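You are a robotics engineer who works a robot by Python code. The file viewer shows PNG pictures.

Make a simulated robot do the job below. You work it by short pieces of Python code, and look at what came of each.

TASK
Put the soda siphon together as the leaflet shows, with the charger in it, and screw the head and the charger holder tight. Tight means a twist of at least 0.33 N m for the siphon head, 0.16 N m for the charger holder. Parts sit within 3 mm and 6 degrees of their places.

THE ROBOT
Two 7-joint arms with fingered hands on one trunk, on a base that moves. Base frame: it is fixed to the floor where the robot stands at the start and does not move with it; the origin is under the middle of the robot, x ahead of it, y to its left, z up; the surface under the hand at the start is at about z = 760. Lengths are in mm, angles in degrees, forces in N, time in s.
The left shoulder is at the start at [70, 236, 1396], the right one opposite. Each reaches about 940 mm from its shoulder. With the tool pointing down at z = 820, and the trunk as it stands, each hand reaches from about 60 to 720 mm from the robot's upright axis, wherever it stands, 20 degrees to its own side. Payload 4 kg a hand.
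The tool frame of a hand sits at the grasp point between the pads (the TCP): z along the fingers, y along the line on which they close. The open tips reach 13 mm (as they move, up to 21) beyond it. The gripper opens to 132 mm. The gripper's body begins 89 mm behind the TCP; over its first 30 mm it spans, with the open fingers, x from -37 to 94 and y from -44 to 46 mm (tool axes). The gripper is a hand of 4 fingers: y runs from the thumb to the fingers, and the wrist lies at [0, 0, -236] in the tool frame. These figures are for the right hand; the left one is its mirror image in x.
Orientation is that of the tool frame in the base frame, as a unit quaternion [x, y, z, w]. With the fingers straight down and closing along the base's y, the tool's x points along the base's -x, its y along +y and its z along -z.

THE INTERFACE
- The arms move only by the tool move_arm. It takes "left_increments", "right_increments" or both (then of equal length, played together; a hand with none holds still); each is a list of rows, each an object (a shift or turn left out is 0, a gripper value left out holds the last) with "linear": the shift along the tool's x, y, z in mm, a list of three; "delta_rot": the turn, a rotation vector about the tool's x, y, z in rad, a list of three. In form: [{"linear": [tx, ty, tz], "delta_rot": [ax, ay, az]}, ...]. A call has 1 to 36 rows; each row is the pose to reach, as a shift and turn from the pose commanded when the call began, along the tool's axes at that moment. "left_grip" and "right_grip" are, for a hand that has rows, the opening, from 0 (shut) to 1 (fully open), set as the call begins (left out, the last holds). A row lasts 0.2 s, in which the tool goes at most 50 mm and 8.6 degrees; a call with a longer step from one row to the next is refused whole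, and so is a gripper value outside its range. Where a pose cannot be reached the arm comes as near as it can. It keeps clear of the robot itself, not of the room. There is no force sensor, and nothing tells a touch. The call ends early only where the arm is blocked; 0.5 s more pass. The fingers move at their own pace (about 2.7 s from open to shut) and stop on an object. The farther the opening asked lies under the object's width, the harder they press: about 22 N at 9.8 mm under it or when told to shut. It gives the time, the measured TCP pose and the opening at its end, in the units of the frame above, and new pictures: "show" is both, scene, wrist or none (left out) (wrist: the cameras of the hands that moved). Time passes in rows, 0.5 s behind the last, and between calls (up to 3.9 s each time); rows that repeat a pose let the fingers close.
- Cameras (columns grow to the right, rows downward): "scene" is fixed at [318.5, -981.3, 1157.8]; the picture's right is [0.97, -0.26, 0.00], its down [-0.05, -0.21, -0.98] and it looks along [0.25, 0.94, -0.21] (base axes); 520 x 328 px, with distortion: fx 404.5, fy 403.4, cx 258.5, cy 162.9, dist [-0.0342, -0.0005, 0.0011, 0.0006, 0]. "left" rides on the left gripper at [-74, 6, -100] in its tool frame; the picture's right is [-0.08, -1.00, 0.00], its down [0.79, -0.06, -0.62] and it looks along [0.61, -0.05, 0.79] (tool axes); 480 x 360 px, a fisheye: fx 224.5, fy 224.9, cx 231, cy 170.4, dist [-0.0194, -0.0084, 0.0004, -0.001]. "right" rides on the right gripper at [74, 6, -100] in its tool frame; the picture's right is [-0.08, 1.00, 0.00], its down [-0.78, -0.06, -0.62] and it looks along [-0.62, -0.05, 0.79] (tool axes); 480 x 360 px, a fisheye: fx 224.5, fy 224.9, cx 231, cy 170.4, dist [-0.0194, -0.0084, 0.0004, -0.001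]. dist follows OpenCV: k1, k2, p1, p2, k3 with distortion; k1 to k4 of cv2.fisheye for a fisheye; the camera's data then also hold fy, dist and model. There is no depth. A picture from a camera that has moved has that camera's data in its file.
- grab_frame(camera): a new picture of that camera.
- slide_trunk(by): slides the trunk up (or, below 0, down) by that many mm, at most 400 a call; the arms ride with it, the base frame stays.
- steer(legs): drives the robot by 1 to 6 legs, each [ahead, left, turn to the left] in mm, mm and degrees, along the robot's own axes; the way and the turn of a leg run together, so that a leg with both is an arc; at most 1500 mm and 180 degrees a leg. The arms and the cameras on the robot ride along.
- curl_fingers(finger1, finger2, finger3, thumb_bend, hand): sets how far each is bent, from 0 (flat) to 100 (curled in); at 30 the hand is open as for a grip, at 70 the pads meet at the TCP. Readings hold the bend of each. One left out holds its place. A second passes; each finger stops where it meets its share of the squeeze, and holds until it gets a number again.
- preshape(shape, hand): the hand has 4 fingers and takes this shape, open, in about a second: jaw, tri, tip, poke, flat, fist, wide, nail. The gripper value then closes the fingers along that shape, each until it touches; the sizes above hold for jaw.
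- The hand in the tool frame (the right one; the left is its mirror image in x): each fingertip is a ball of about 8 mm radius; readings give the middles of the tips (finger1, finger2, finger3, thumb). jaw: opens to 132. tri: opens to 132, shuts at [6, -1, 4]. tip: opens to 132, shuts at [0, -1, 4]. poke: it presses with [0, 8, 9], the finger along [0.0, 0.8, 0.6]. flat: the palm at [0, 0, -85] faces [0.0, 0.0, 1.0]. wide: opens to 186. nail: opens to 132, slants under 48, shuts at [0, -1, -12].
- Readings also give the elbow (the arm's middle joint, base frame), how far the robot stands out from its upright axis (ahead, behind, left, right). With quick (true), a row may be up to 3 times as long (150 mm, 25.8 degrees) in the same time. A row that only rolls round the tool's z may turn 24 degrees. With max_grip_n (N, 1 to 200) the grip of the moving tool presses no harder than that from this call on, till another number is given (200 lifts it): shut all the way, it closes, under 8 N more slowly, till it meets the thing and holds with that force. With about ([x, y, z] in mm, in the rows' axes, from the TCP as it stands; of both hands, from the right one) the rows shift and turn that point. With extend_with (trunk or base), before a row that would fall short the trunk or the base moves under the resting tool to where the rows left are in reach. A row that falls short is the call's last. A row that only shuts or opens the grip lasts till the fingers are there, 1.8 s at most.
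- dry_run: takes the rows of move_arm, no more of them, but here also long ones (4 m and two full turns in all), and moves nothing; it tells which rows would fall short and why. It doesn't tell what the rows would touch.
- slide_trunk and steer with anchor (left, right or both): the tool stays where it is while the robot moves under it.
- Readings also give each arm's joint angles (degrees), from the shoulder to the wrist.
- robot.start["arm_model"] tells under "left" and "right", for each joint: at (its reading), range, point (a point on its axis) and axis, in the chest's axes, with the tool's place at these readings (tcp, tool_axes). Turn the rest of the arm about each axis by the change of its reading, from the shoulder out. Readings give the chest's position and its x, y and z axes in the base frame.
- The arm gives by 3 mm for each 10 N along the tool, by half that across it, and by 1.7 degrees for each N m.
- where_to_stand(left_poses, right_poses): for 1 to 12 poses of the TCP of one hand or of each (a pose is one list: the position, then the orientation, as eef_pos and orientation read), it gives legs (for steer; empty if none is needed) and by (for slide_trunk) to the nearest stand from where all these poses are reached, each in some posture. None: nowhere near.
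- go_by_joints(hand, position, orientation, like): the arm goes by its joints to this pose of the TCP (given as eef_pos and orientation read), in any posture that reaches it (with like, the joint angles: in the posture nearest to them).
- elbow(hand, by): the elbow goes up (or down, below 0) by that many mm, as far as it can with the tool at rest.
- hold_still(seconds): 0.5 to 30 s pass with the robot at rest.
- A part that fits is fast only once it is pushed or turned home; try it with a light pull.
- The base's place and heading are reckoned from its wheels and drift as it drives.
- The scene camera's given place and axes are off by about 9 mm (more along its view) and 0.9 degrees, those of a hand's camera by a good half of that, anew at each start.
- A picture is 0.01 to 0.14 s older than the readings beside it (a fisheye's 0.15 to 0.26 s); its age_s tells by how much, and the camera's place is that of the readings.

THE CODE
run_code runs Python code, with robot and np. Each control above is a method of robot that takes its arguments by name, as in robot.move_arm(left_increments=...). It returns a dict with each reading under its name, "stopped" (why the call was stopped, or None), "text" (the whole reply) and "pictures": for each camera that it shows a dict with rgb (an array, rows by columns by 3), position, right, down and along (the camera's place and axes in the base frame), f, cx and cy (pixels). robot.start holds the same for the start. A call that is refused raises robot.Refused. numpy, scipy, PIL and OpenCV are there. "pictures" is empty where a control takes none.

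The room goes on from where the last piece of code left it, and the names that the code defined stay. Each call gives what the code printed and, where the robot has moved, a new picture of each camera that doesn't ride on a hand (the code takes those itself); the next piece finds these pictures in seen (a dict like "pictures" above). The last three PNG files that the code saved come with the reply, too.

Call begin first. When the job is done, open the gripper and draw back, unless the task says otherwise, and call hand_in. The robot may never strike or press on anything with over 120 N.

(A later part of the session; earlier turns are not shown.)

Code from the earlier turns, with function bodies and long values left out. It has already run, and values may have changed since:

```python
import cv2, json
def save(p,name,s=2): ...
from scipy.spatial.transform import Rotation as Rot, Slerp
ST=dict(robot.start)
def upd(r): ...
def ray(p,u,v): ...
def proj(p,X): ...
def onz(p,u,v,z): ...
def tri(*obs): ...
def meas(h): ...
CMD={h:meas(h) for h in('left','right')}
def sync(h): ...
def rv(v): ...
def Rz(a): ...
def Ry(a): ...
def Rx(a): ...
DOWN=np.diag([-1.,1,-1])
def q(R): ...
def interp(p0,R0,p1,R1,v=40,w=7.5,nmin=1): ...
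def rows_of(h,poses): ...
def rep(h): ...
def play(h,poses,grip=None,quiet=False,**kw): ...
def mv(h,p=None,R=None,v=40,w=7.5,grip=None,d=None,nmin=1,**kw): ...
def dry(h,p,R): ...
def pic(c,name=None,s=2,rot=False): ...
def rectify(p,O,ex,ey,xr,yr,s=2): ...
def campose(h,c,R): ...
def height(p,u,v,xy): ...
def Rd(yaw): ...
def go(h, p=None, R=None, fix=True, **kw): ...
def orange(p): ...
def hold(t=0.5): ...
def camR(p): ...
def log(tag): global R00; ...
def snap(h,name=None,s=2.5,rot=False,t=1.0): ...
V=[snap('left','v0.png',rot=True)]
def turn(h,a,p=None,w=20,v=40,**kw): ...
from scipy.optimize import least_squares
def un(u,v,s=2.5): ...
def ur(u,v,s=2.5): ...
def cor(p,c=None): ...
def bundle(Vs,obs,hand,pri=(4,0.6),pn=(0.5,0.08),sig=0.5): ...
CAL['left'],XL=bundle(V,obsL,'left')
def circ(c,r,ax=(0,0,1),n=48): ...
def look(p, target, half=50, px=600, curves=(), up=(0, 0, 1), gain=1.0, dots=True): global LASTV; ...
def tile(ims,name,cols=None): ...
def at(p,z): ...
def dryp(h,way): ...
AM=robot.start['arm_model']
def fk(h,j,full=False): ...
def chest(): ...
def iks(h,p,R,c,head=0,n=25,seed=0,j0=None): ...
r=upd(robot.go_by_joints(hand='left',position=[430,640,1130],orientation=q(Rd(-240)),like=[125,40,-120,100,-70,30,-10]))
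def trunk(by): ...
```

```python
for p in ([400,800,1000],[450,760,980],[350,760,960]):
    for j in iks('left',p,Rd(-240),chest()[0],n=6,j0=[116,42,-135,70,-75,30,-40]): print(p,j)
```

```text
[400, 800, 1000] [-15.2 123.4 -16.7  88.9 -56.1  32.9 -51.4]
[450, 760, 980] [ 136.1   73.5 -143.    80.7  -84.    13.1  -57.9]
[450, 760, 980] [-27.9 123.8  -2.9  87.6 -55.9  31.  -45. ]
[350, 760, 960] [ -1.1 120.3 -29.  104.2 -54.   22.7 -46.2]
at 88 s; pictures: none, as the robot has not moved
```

```python
def drive(a,l=0,t=0):
    c0,R0=chest()
    r=upd(robot.steer(legs=[[a,l,t]]));hold(1)
    c1,R1=chest()
    dyaw=np.degrees(np.arctan2(R1[1,0],R1[0,0])-np.arctan2(R0[1,0],R0[0,0]))
    for h in('left','right'):
        p,R=CMD[h];CMD[h]=(c1+Rz(dyaw)@(p-c0),Rz(dyaw)@R)
    print(r['stopped'],ST['robot x, y, heading'],c1,'dyaw',round(dyaw,2));print(rep('left'));print(rep('right'))
trunk(100)
drive(-160)
for p in ([380,500,1120],[400,450,1150],[350,480,1100]):
    for j in iks('left',p,Rd(-240),chest()[0],n=3,j0=[116,42,-135,70,-75,30,-40]): print(p,j)
```

```text
None [4.5, 154.9, 1344.0]
left pos [ 431.1  639.8 1179.5] err [ 1.1 -0.2 -0.5] roterr [-0.1  0.2 -0. ] w 132.0 j [ -9.1 130.    1.5 109.2 -65.8  33.7 -29.2]
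right pos [ 477.8  -52.  1151.2] err [-1.7 -3.5  0.6] roterr [ 0.1 -0.1  0.1] w 131.9 j [ 131.    38.4 -121.8  116.   -72.3   25.8   72.6]
None [-159.6, 159.0, -0.4] [-155.3  157.1 1344.7] dyaw -0.06
left pos [ 272.2  639.8 1179.6] err [ 1.5 -1.9 -1.1] roterr [-0.   0.2  0.1] w 132.0 j [ -9.  130.    1.5 109.2 -65.9  33.7 -29.2]
right pos [ 318.6  -51.7 1151.4] err [-0.9 -4.9  0.1] roterr [ 0.1 -0.1  0.2] w 131.9 j [ 131.1   38.4 -121.8  116.   -72.3   25.9   72.6]
[380, 500, 1120] [ 128.1   46.6 -132.5   97.7  -73.8   23.4  -15.2]
[380, 500, 1120] [-45.  138.4  34.9  99.5 -63.4  28.3 -11.5]
[400, 450, 1150] [ 129.7   38.1 -132.3   94.7  -72.2   29.1  -10.3]
[400, 450, 1150] [-47.3 144.   42.2  95.6 -67.3  31.5  -8.4]
[350, 480, 1100] [ 126.9   49.6 -130.5  106.2  -73.1   19.2   -8.8]
[350, 480, 1100] [-44.5 136.4  35.1 107.8 -61.5  24.   -5.3]
at 93 s; pictures: scene
```

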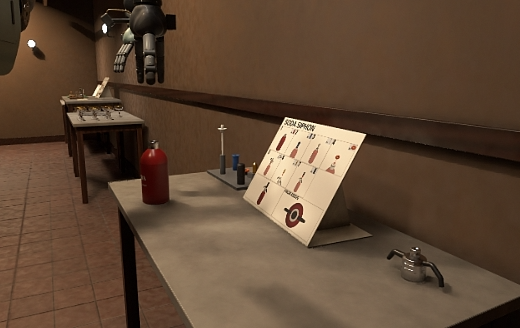

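```python
def gj(h,p,R,like):
    r=upd(robot.go_by_joints(hand=h,position=[float(x) for x in p],orientation=q(R),like=[float(x) for x in like]))
    CMD[h]=(np.array(p,float),R);print(r['stopped'],rep(h),ST[h+'_elbow'])
gj('left',[390,450,1150],Rd(-240),[129.7,38.1,-132.3,94.7,-72.2,29.1,-10.3])
```

```text
None left pos [ 388.7  450.6 1150. ] err [-1.3  0.6  0. ] roterr [ 0.  0. -0.] w 132.0 j [ 129.1   41.5 -128.    98.2  -76.    26.4   -9.3] [137.6, 599.3, 1503.7]
at 99 s; pictures: scene
```

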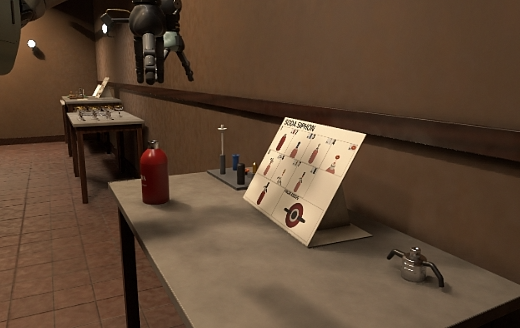

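```python
mv('right',[318,-100,1150])
mv('left',[317,316,1060],Rd(-240));mv('left',[317,316,1000])
B=[snap('left','v0.png')]
turn('left',-90);B.append(snap('left','v1.png'))
turn('left',180);B.append(snap('left','v2.png'))
```

```text
right pos [ 316.9 -102.  1149.7] err [-1.1 -2.  -0.3] roterr [ 0.1 -0.1  0.1] w 131.9 j [ 132.7   45.4 -124.6  116.4  -75.1   24.4   65.2]
left pos [ 317.3  314.  1061.6] err [ 0.3 -2.   1.6] roterr [ 0.  0. -0.] w 132.0 j [ 118.    32.8 -120.9  115.8  -66.5   14.4   20. ]
left pos [ 318.9  313.5 1002.1] err [ 1.9 -2.5  2.1] roterr [ 0.1  0.1 -0. ] w 132.0 j [ 111.2   31.1 -124.2  113.6  -62.1    7.6   19.3]
left pos [ 317.   315.5 1000. ] err [ 0.  -0.5  0. ] roterr [ 0.2  0.1 -0.2] w 132.0 j [ 113.7   29.8 -127.7  114.   -59.3    8.8  -70. ]
left pos [ 316.6  315.3 1000.3] err [-0.4 -0.7  0.3] roterr [-0.1  0.1  0.3] w 132.0 j [ 104.1   34.9 -113.8  112.9  -71.     4.5  106.9]
at 111 s; pictures: scene, v0.png, v1.png, v2.png
```

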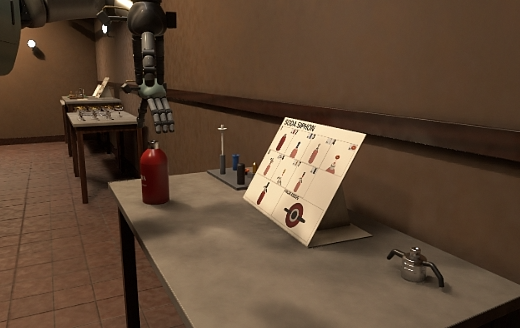

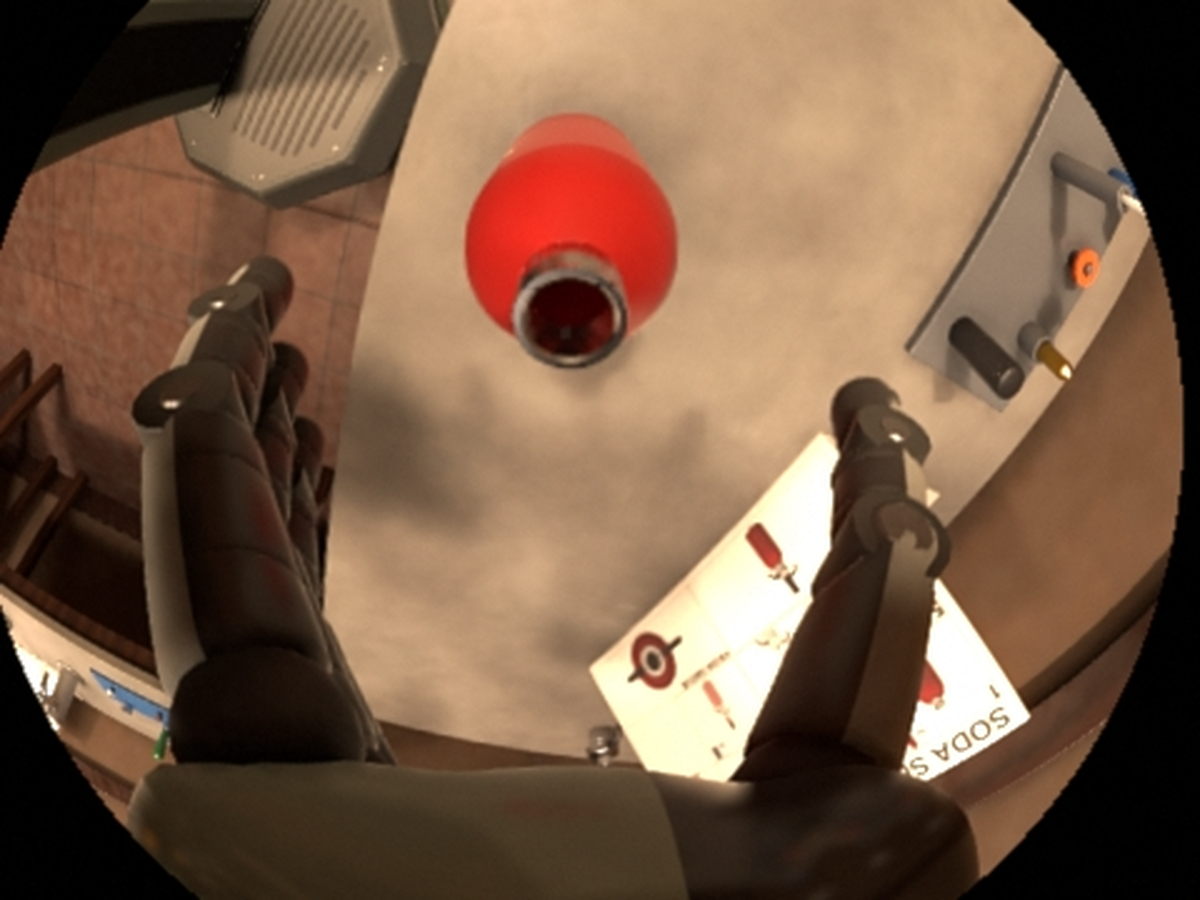

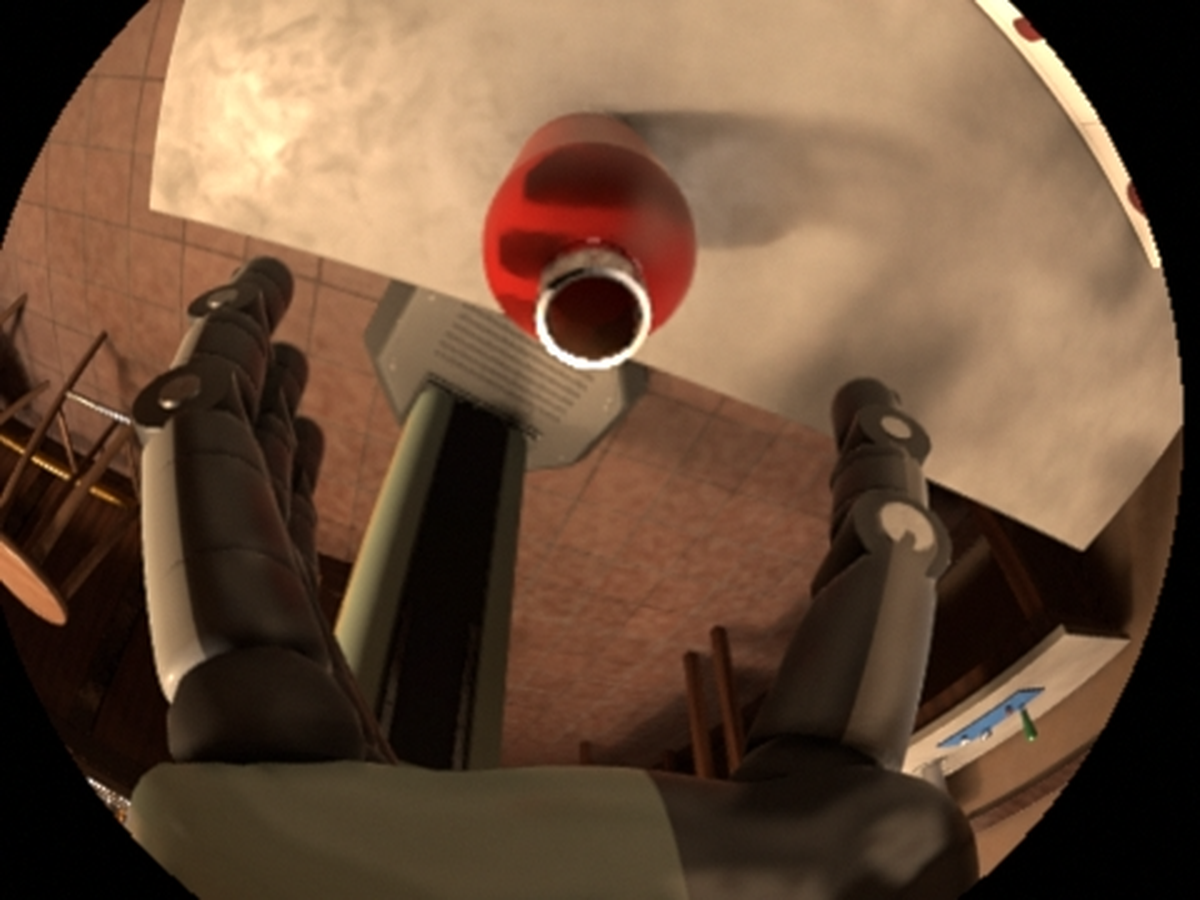

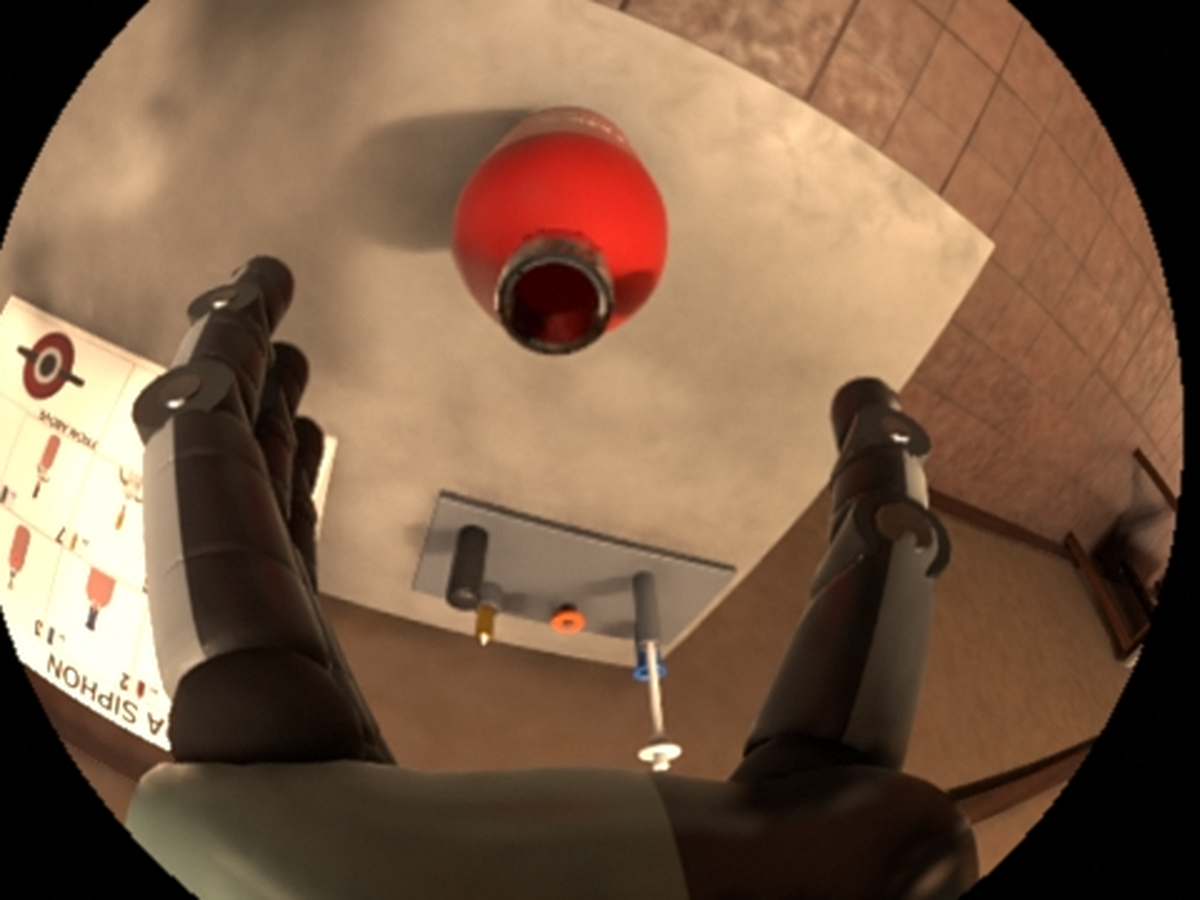

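```python
np.set_printoptions(precision=1)
N,e=tri((cor(B[0]),*un(570,318)),(cor(B[1]),*un(593,319)),(cor(B[2]),*un(554,304)));print(N,e)
def plan(p,c,half=25,px=500,radii=(),gain=1.0):
    pc=cor(p);s=px/(2*half)
    im=rectify(pc,c,[0,-1,0],[-1,0,0],(-half,half),(-half,half),s)[:px,:px]
    im=np.ascontiguousarray((255*np.clip(im/255.*gain,0,1)**0.7).astype(np.uint8))
    for r_ in radii:
        for t in np.linspace(0,2*np.pi,49): cv2.circle(im,(int((half+r_*np.cos(t))*s*4),int((half+r_*np.sin(t))*s*4)),5,(0,255,0),-1,cv2.LINE_AA,2)
    cv2.drawMarker(im,(px//2,px//2),(0,255,255),cv2.MARKER_CROSS,14)
    return im
tile([plan(p,N,radii=(13,16.5)) for p in B]+[look(p,N-[0,0,90],110,500,[circ(at(N,762),42),circ(at(N,890),42),circ(at(N,937),16.5)]) for p in B],'m.png',3)
```

```text
[319.4 311.4 956.2] [1.1 0.7 0.7]
at 111 s; pictures: m.png
```

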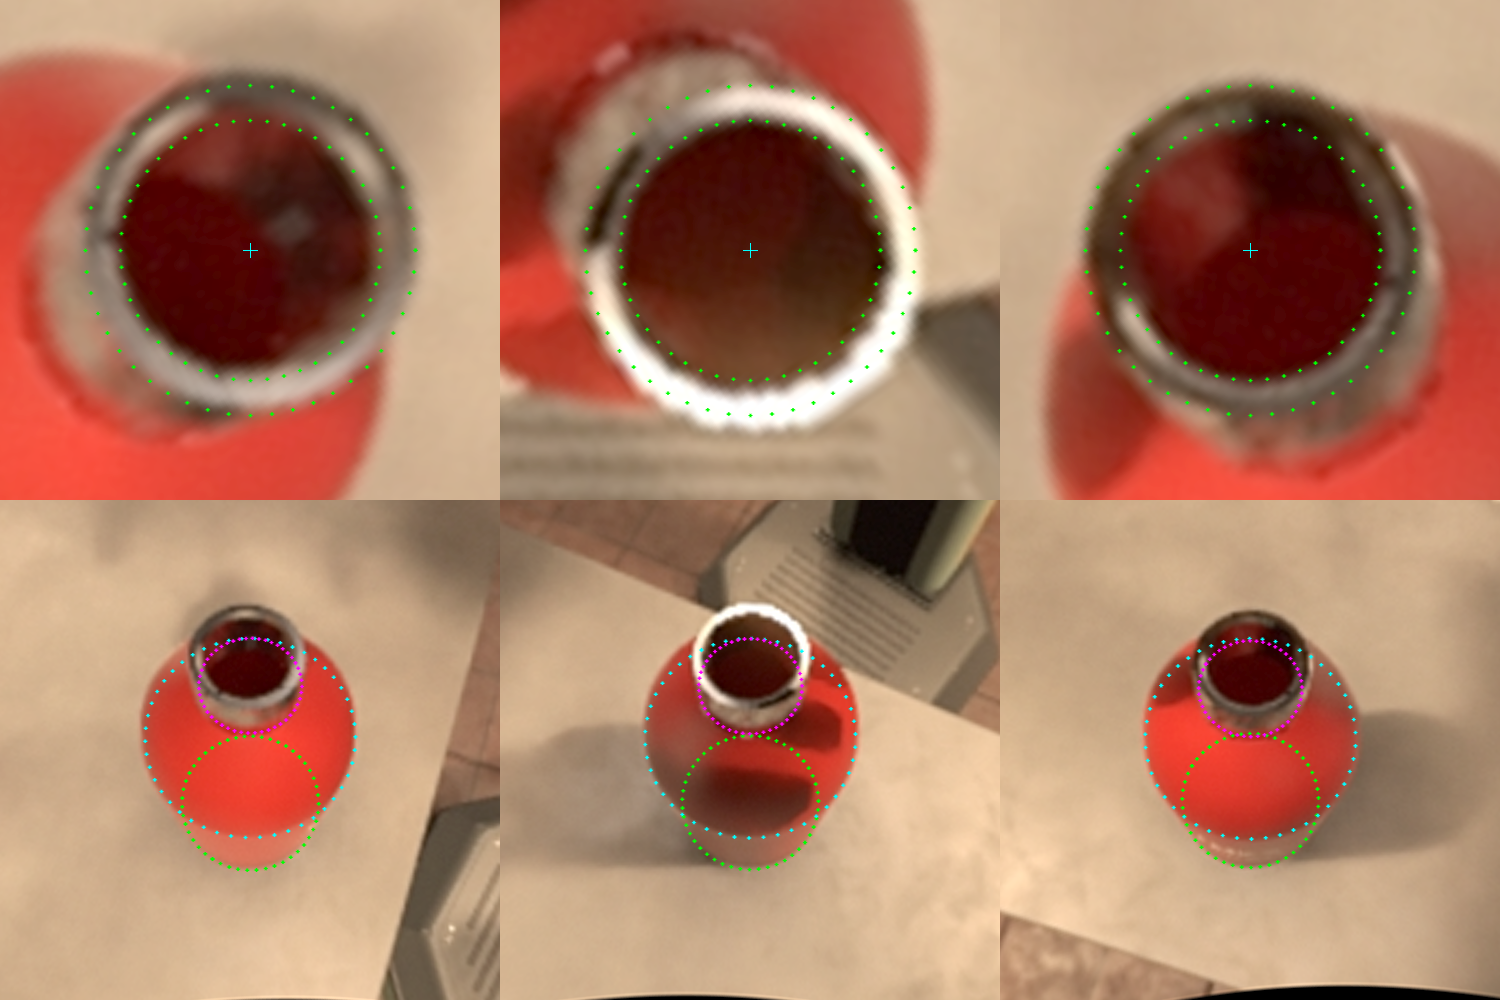

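```python
turn('left',-30);mv('left',[340,400,1100])
Rs=Rz(90)@Ry(-60)@DOWN
print(Rs)
tS=campose('right',[N[0]-15,N[1]-235,985],Rs);print(tS)
print(dryp('right',[([318,0,1100],Rz(45)@Ry(-30)@DOWN),(tS,Rs)]))
for j in iks('right',tS,Rs,chest()[0],n=8,j0=ST['right_joint angles']): print(j)
```

```text
left pos [316.4 316.2 999.3] err [-0.6  0.2 -0.7] roterr [-0.   0.1 -0. ] w 132.0 j [ 105.1   34.4 -115.4  113.   -69.9    5.1   77.1]
left pos [ 341.4  398.7 1098.5] err [ 1.4 -1.3 -1.5] roterr [-0.1  0.2  0.2] w 132.0 j [ 120.9   44.1 -119.1  111.3  -75.8   17.8   64.4]
[[-0.  -1.   0. ]
 [-0.5  0.   0.9]
 [-0.9  0.  -0.5]]
[310.4 200.  999.1]
6 rows: every row is in reach
[ 55.4  43.2 -76.5 106.7 -37.1   9.5 -38.6]
[ 42.   38.5 -56.7 105.2 -51.6   5.  -44.9]
at 113 s; pictures: scene
```

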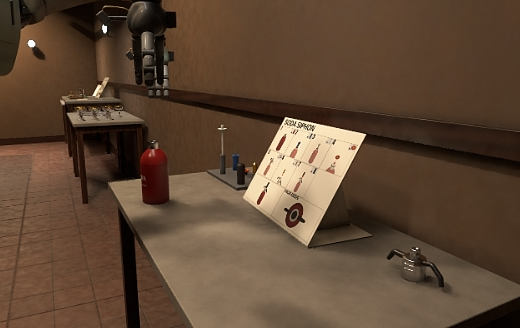

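```python
mv('right',[318,0,1100],Rz(45)@Ry(-30)@DOWN);mv('right',tS,Rs)
RS0=snap('right','v0.png',rot=True)
tile([look(RS0,N,50,700,[circ(N,17),circ(at(N,937),17)])],'m.png')
```

```text
right pos [ 317.1   -3.3 1101.8] err [-0.9 -3.3  1.8] roterr [ 0.3 -0.1 -0. ] w 131.9 j [ 122.    59.2 -121.6  135.2  -49.4   -5.7   27.9]
right pos [307.6 198.5 998.7] err [-2.8 -1.5 -0.4] roterr [0.3 0.1 0.3] w 131.9 j [  88.1   40.5 -122.4  109.5   -3.7   14.5  -23.5]
at 118 s; pictures: scene, v0.png, m.png
```

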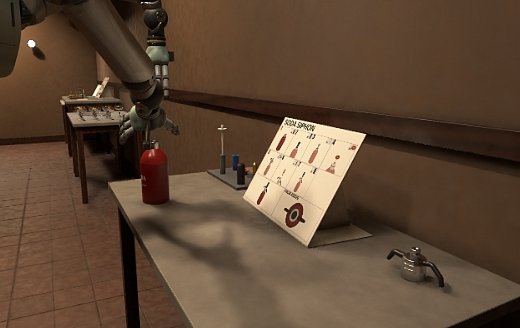

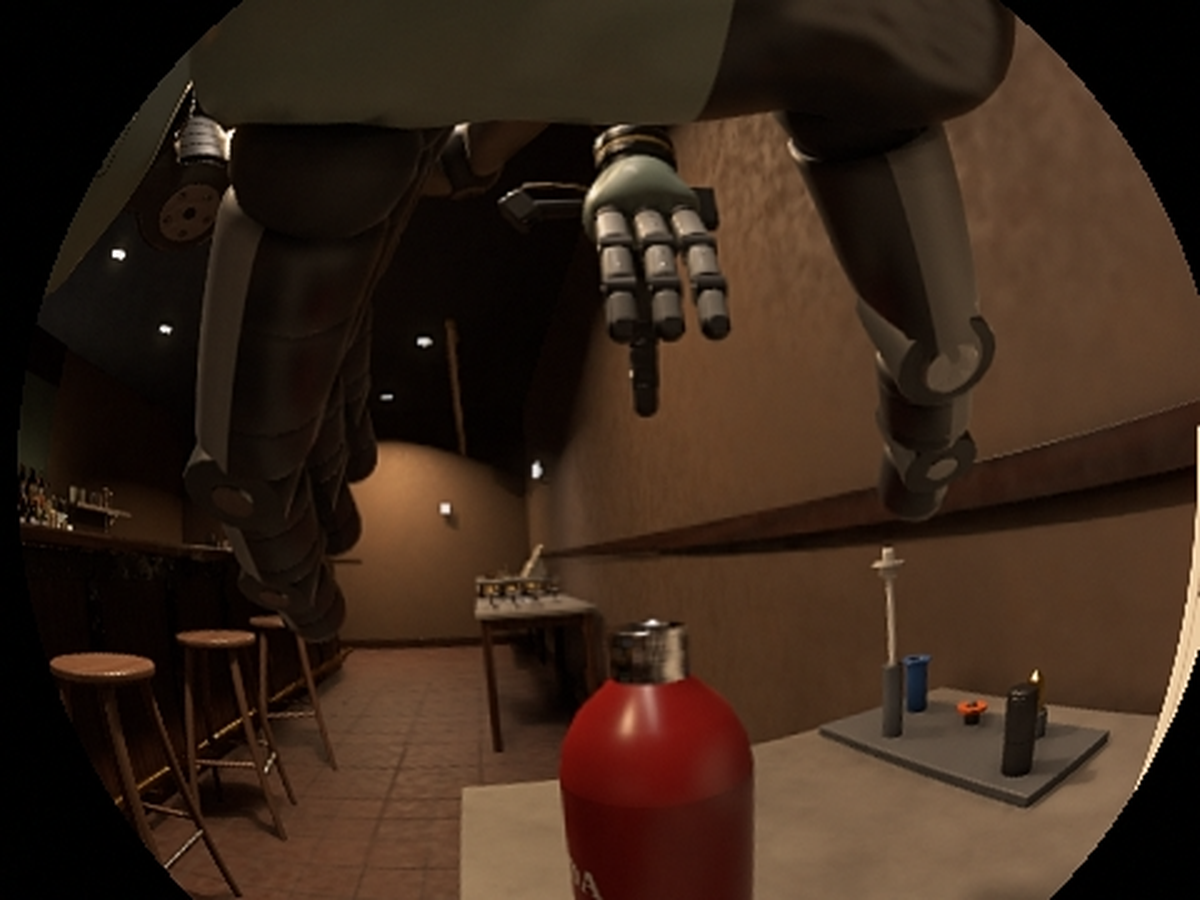

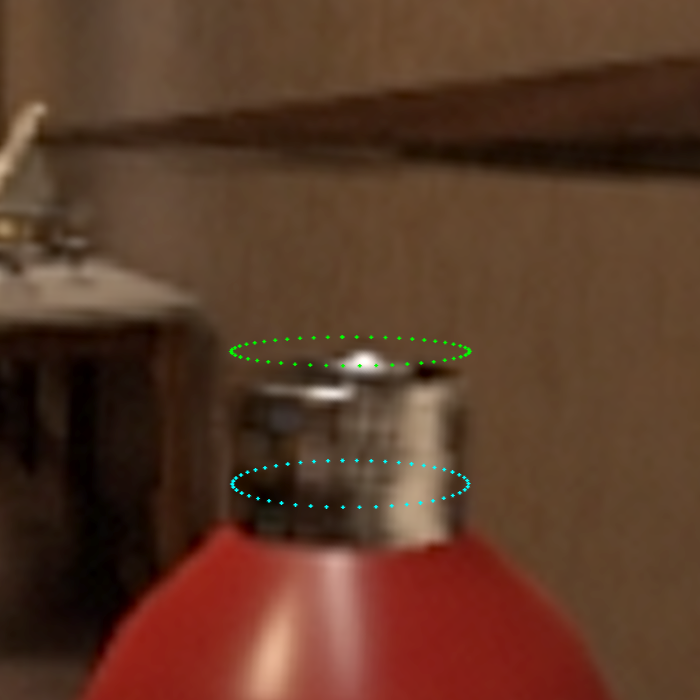

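```python
mv('left',[340,420,1130],Rd(-220))
drive(160)
trunk(-100)
print(dryp('left',[([649,635,1030],Rd(-240)),([649,635,815],Rd(-240))]))
```

```text
left pos [ 342.   420.7 1128.9] err [ 2.   0.7 -1.1] roterr [-0.1 -0.2 -0.2] w 132.0 j [ 130.7   44.2 -126.6  111.5  -73.9   23.4   21.5]
None [4.1, 154.0, -0.2] [   9.7  155.  1337. ] dyaw 0.1
left pos [ 503.5  420.3 1131.4] err [-0.4  1.   2.2] roterr [ 0.1 -0.1  0. ] w 132.0 j [ 130.7   44.3 -126.6  111.4  -73.9   23.5   21.7]
right pos [471.2 197.8 999.9] err [-3.5 -1.5  1.6] roterr [ 0.3 -0.2  0.2] w 131.9 j [  88.1   40.6 -122.4  109.7   -3.7   14.1  -23.6]
None [8.9, 156.2, 1238.9]
left pos [ 504.7  421.5 1030.5] err [0.8 2.2 1.3] roterr [-0.  -0.1  0. ] w 132.0 j [ 130.6   44.3 -126.5  111.5  -73.9   23.4   21.7]
right pos [472.3 197.4 900.8] err [-2.4 -1.9  2.5] roterr [ 0.2 -0.2  0.1] w 131.9 j [  88.    40.6 -122.2  109.6   -3.8   14.2  -23.7]
7 rows: every row is in reach
at 125 s; pictures: scene
```

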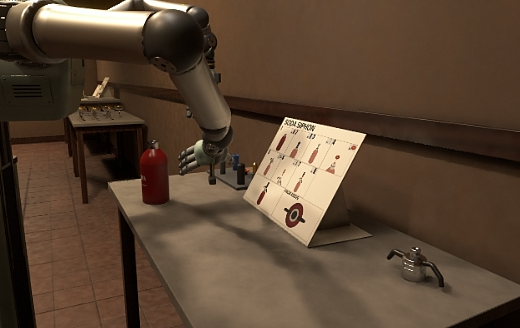

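```python
def grip(h,mm,n=1,**kw):
    r=play(h,[CMD[h]]*n,grip=mm/132.,quiet=True,**kw);print('width',ST[h+'_width'],'tips',ST[h+'_fingertips'],ST[h+'_bend']);return r
grip('left',48,8)
mv('left',[649,635,1020],Rd(-240),v=30)
p=snap('left','v0.png')
tile([plan(p,XL['blue'],radii=(10.3,16.5)),plan(p,XL['gask'],radii=(6.5,17))],'m.png')
print(tri((cor(V[0]),*ur(560,218)),(cor(V[5]),*ur(560,322))))
```

```text
width 47.8 tips [[-23.2, 32.2, 5.1], [-0.1, 31.7, 5.6], [23.3, 32.1, 5.8], [0.3, -34.0, 4.1]] [55.0, 55.0, 55.0, 55.0]
left pos [ 649.1  636.4 1021.7] err [0.1 1.4 1.7] roterr [-0.4 -0.  -0. ] w 47.8 j [ 118.    33.6 -146.2   50.9  -73.    42.8  -47.5]
(array([587.1, 566.7, 992.8]), array([3.2, 3.2]))
at 131 s; pictures: scene, v0.png, m.png
```

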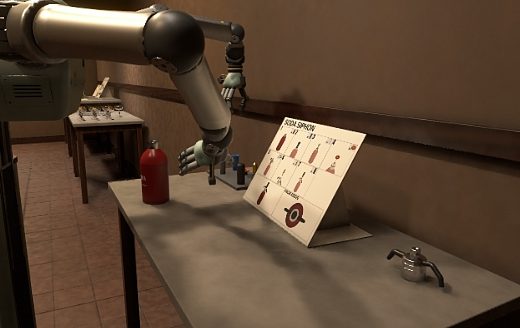

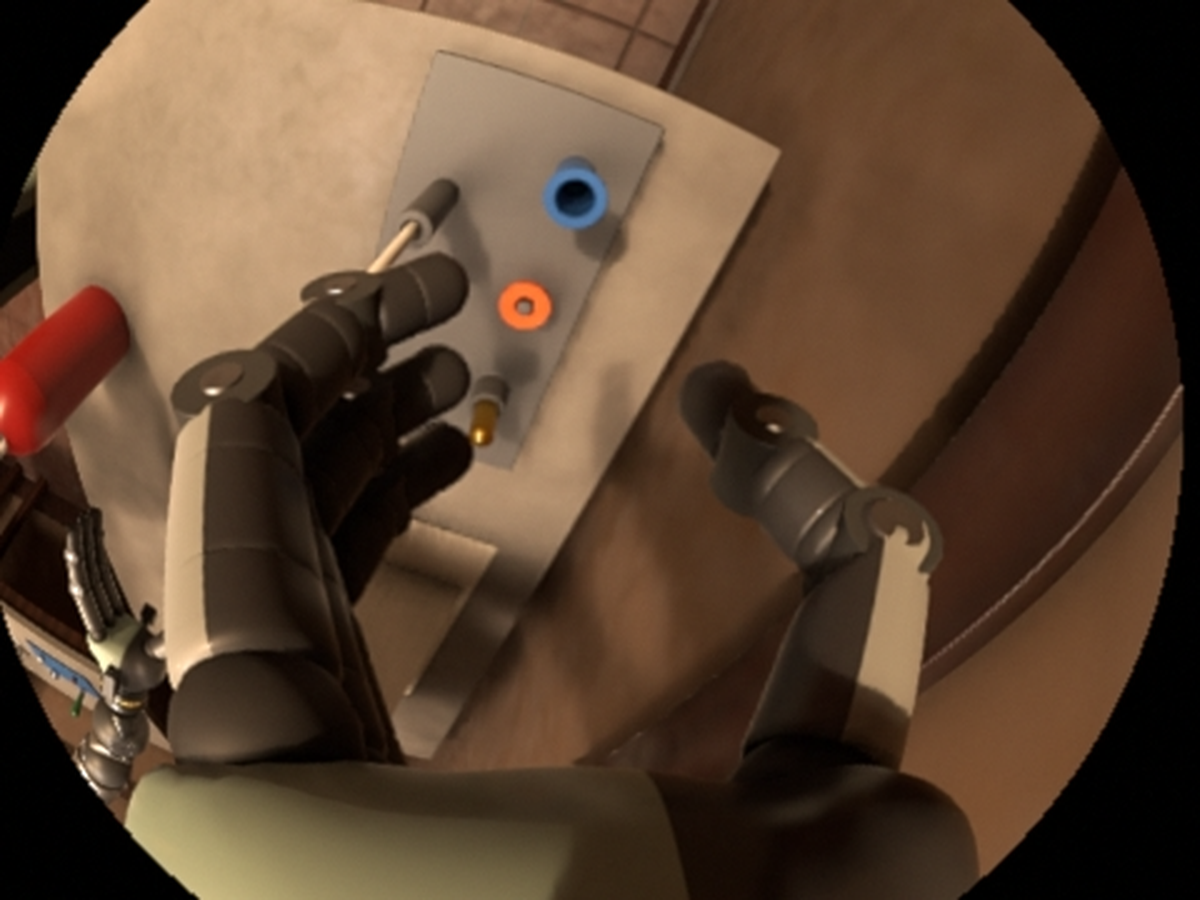

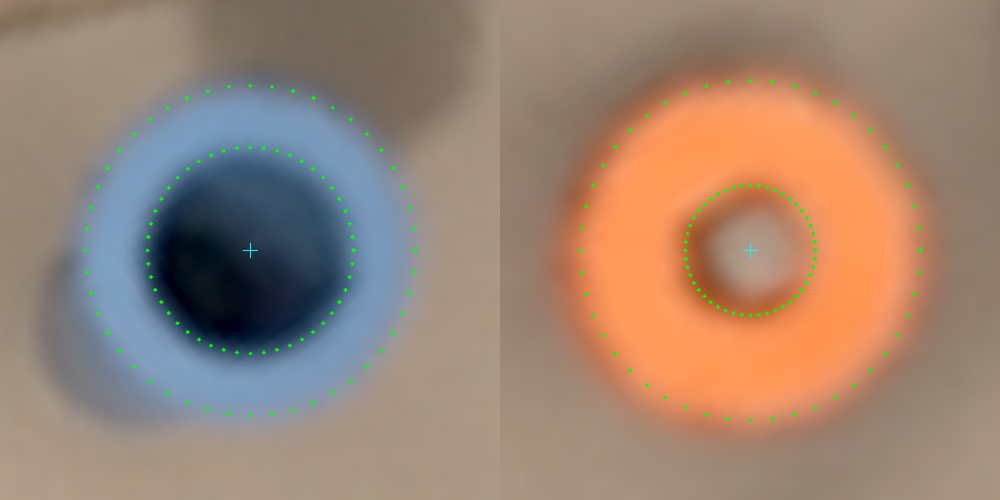

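```python
def toolcam(p):
    # camera pose in the tool frame (nominal + calibration)
    h=p['hand'];return TC[h]
def mkTC(h,ps):
    T=[];Rr=[]
    for p in ps:
        pm,Rm=p['meas'];T.append(Rm.T@(p['position']-pm));Rr.append(Rm.T@camR(p))
    return np.mean(T,0),Rot.from_matrix(Rr).mean().as_matrix()
TC={'left':mkTC('left',V+B+[p])};print(TC['left'][0],np.round(TC['left'][1]*100,1))
def intool(p):
    o=dict(p);t,R=TC[p['hand']];o['position']=t;o['right'],o['down'],o['along']=R.T;return o
def onx(p,u,v,x):
    o,d=ray(cor(intool(p)),*un(u,v));return o+d*(x-o[0])/d[0]
for n,u,v,x in [('PIP',222,377,-33),('PIPout',175,400,-31),('DIP',340,290,-32),('tip',440,287,-23),('MCP',190,660,-28),('thumb PIP',893,520,-11),('thumb out',942,550,-10),('thumbtip',715,395,0)]: print(n,onx(p,u,v,x))
print('open PIP',onx(B[0],180,392,-33))
```

```text
[-73.6   5.3 -99.9] [[ -7.7  78.5  61.4]
 [-99.7  -6.   -4.8]
 [ -0.1 -61.6  78.8]]
PIP [-33.   50.6 -47.3]
PIPout [-31.   58.4 -50.6]
DIP [-32.   43.3 -17. ]
tip [-23.   29.8   5. ]
MCP [-28.   37.  -85.9]
thumb PIP [-11.  -55.7 -46.2]
thumb out [-10.  -64.8 -52.8]
thumbtip [  0.  -34.6   4.9]
open PIP [-33.   56.  -51.3]
at 131 s; pictures: none, as the robot has not moved
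```

```python
turn('left',-50)
Rp=CMD['left'][1];tp=XL['blue']+Rp[:,1]*1.0
mv('left',at(tp,930),v=20)
p=snap('left','v0.png');pr=pic('right','v1.png',2.5,rot=True)
```

```text
left pos [ 648.3  635.2 1019.5] err [-0.7  0.2 -0.5] roterr [ 0.1 -0.3 -0. ] w 47.8 j [ 118.6   33.6 -146.7   52.1  -72.1   42.2  -96.2]
left pos [648.6 635.3 931.2] err [ 0.3 -0.4  1.2] roterr [ 0.2 -0.3  0. ] w 47.8 j [ 107.7   37.7 -136.5   52.1  -69.    32.1  -94.8]
at 136 s; pictures: scene, v0.png, v1.png
```

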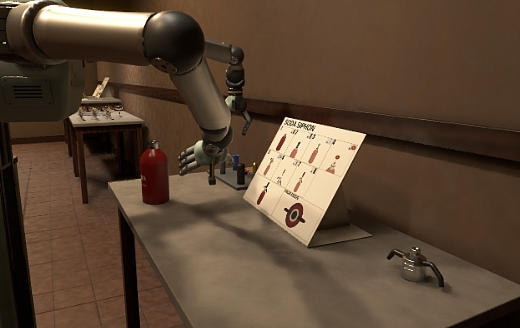

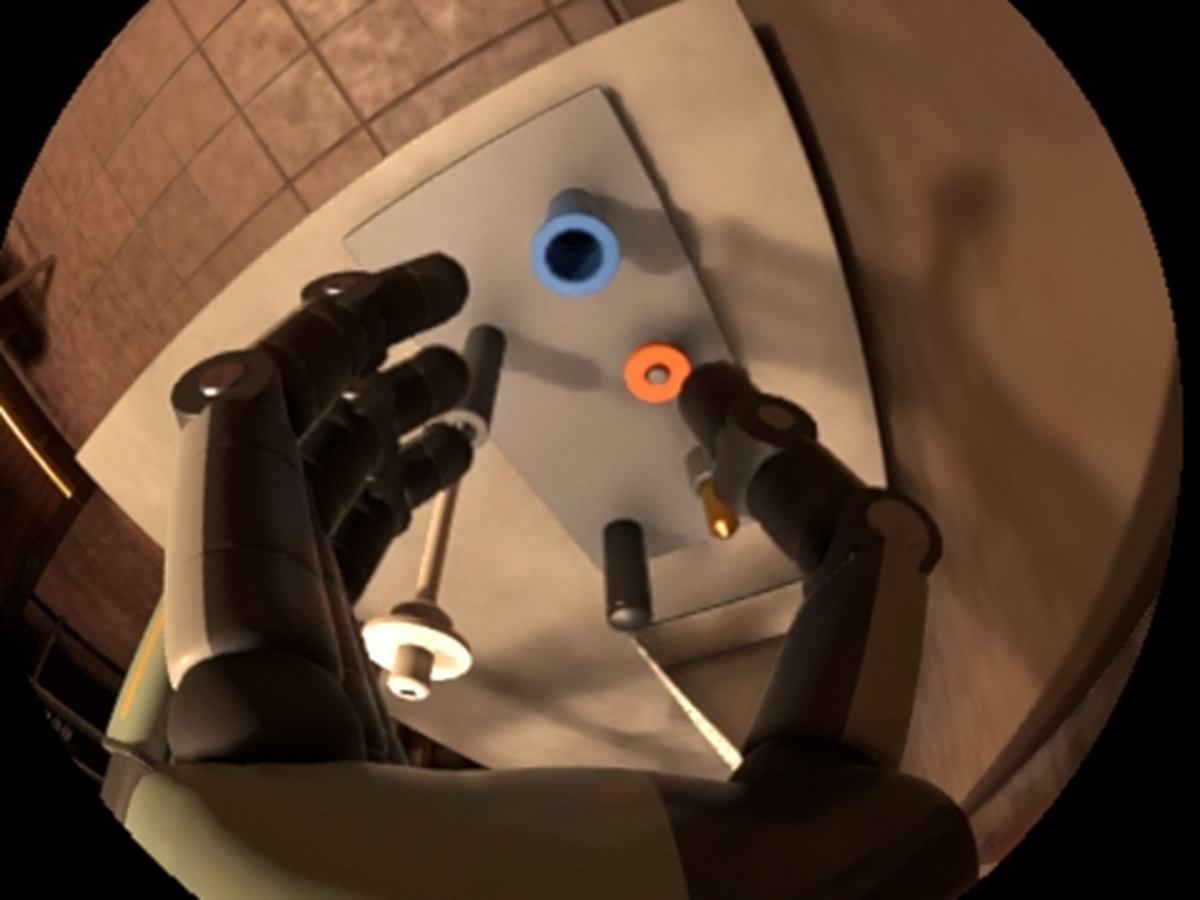

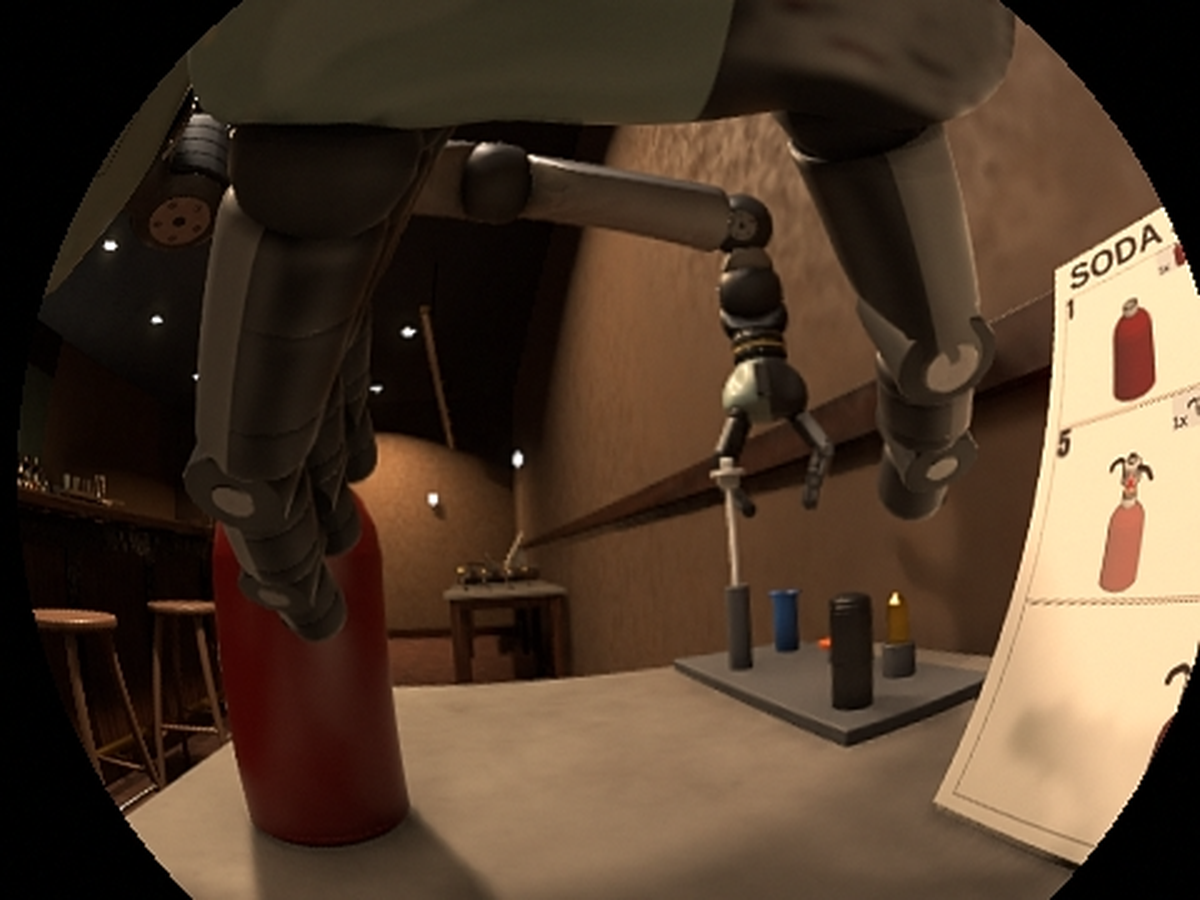

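```python
mv('left',at(tp,862),v=15)
p=snap('left')
def tplan(p,c,half=25,px=500,radii=(),gain=1.0):
    # plane z=c[2] in the TOOL frame; picture right = +y tool, picture up = +x tool
    pc=cor(intool(p));s=px/(2*half)
    im=rectify(pc,c,[0,1,0],[-1,0,0],(-half,half),(-half,half),s)[:px,:px]
    im=np.ascontiguousarray((255*np.clip(im/255.*gain,0,1)**0.7).astype(np.uint8))
    for r_ in radii:
        for t in np.linspace(0,2*np.pi,49): cv2.circle(im,(int((half+r_*np.cos(t))*s*4),int((half+r_*np.sin(t))*s*4)),5,(0,255,0),-1,cv2.LINE_AA,2)
    cv2.drawMarker(im,(px//2,px//2),(0,255,255),cv2.MARKER_CROSS,14)
    return im
pr=snap('right',t=0)
tile([tplan(p,[0,-1,862-836.7],radii=(10.3,16.5)),plan(p,XL['blue'],radii=(10.3,16.5)),look(pr,[630,620,900],130,500)],'m.png')
```

```text
left pos [649.6 636.9 862.3] err [1.3 1.2 0.3] roterr [-0.  -0.2  0. ] w 47.8 j [  96.    37.4 -127.8   45.2  -67.4   26.8  -98. ]
at 138 s; pictures: scene, m.png
```

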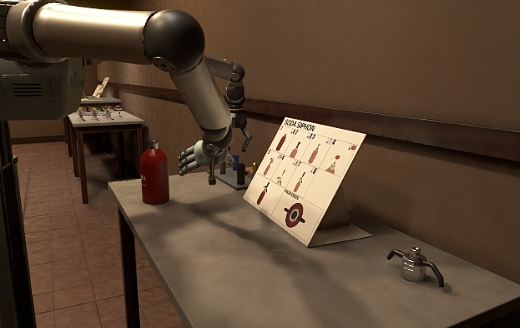

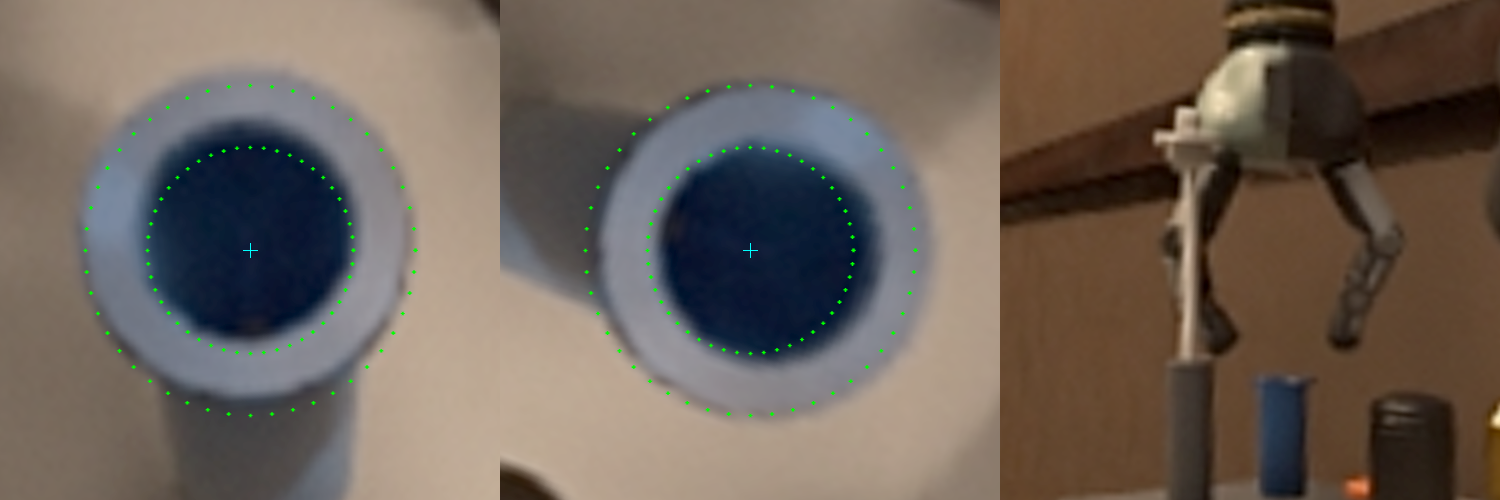

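```python
p862=p
mv('left',at(tp,826)+Rp[:,0]*1.0,v=10)
p=snap('left','v0.png');pr=snap('right',t=0)
tile([tplan(p,[0,-1,826-836.7],radii=(10.3,16.5)),plan(p,XL['blue'],radii=(10.3,16.5)),look(pr,[649,635,830],70,500)],'m.png')
```

```text
left pos [648.3 635.7 828.2] err [0.4 1.  2.2] roterr [-0.  -0.2  0. ] w 47.8 j [  91.8   36.4 -127.4   43.2  -64.1   26.6  -97.2]
at 141 s; pictures: scene, v0.png, m.png
```

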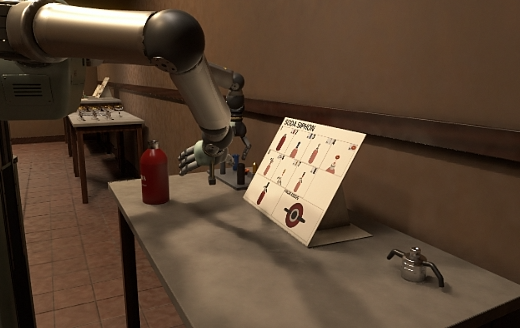

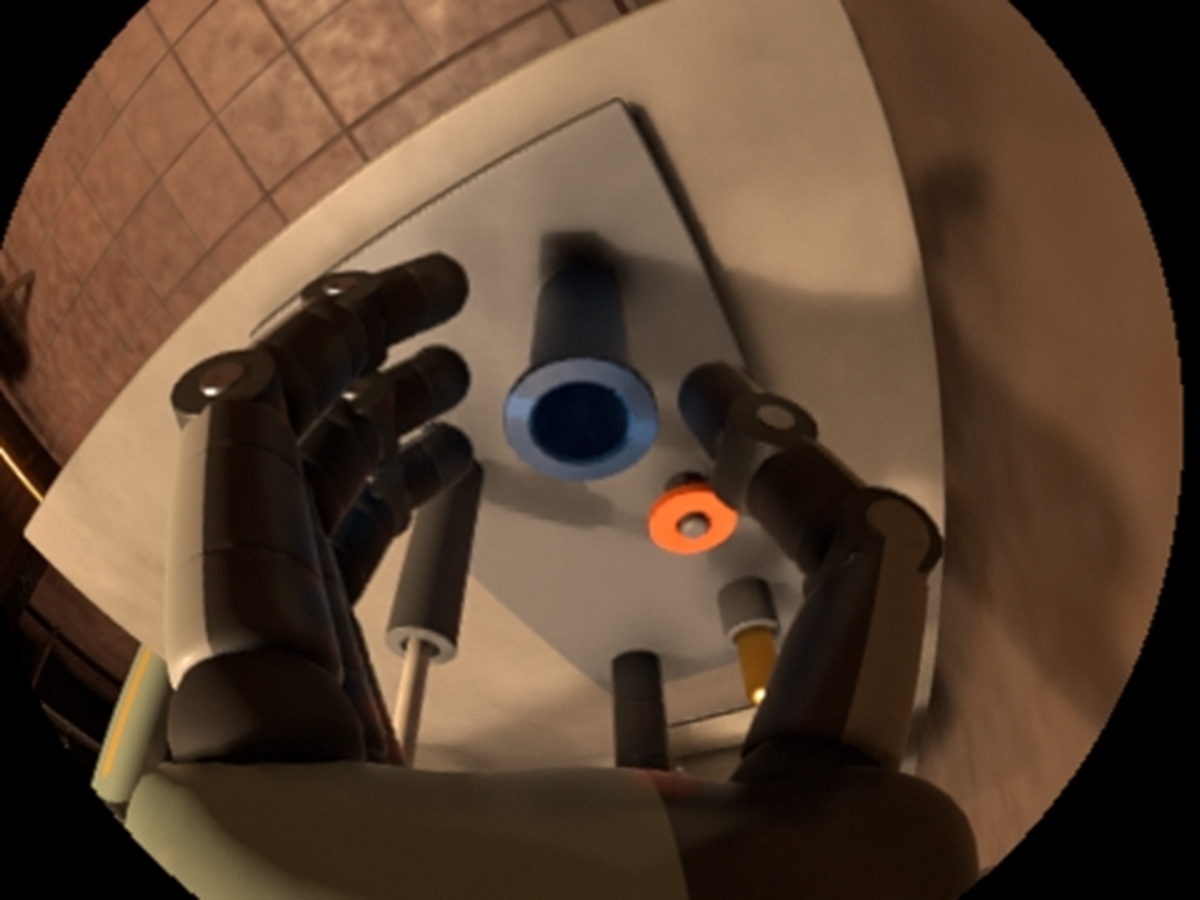

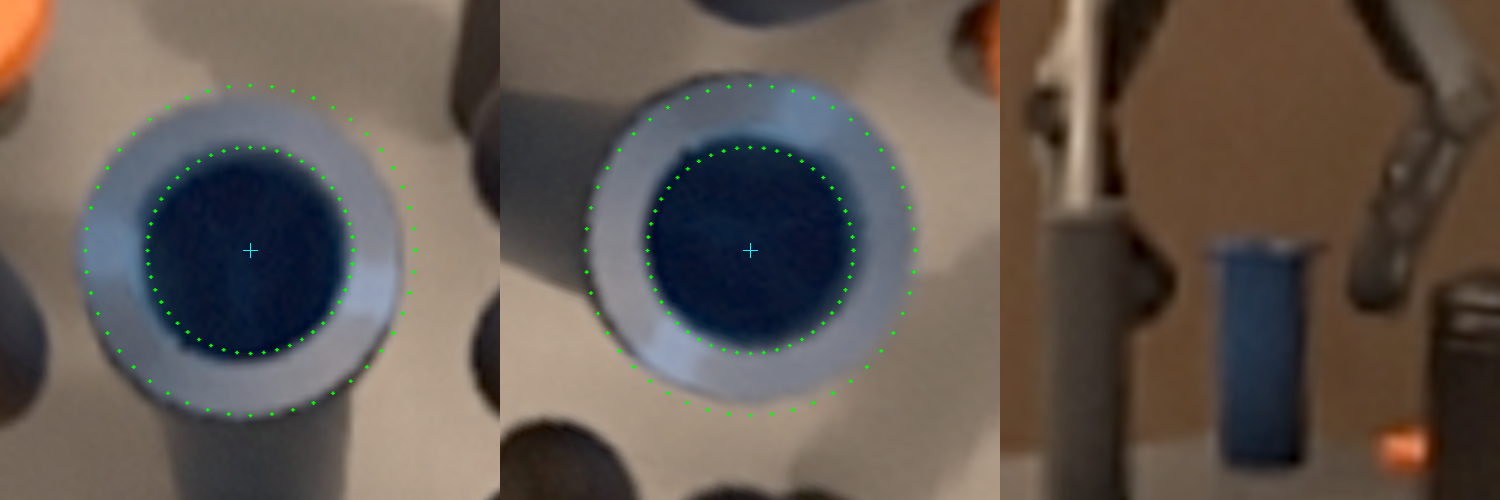

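```python
mv('left',d=np.array([0,0,-4])-Rp[:,1]*0.8,v=5);hold(0.5)
grip('left',10,8,max_grip_n=12)
p0=snap('left','v0.png',t=0.5)
mv('left',d=[0,0,30],v=8)
p=snap('left','v1.png');pr=snap('right',t=0)
tile([tplan(p0,[0,-1,-13],radii=(10.3,16.5)),tplan(p,[0,-1,-13],radii=(10.3,16.5)),look(pr,[649,635,830],70,500)],'m.png')
```

```text
left pos [650.2 635.3 823. ] err [1.5 0.8 1. ] roterr [-0.  -0.2  0. ] w 47.8 j [  91.1   35.7 -127.7   41.8  -63.8   27.3  -97.4]
width 18.9 tips [[-22.8, 11.2, 4.0], [-0.1, 21.0, 6.0], [23.4, 10.5, 3.1], [0.3, -16.7, 1.9]] [69.0, 62.0, 69.0, 64.0]
left pos [649.3 635.6 851.7] err [ 0.6  1.1 -0.3] roterr [-0.  -0.2  0. ] w 17.1 j [  94.8   37.  -127.5   44.6  -66.6   26.7  -97.7]
at 147 s; pictures: scene, v0.png, v1.png, m.png
```

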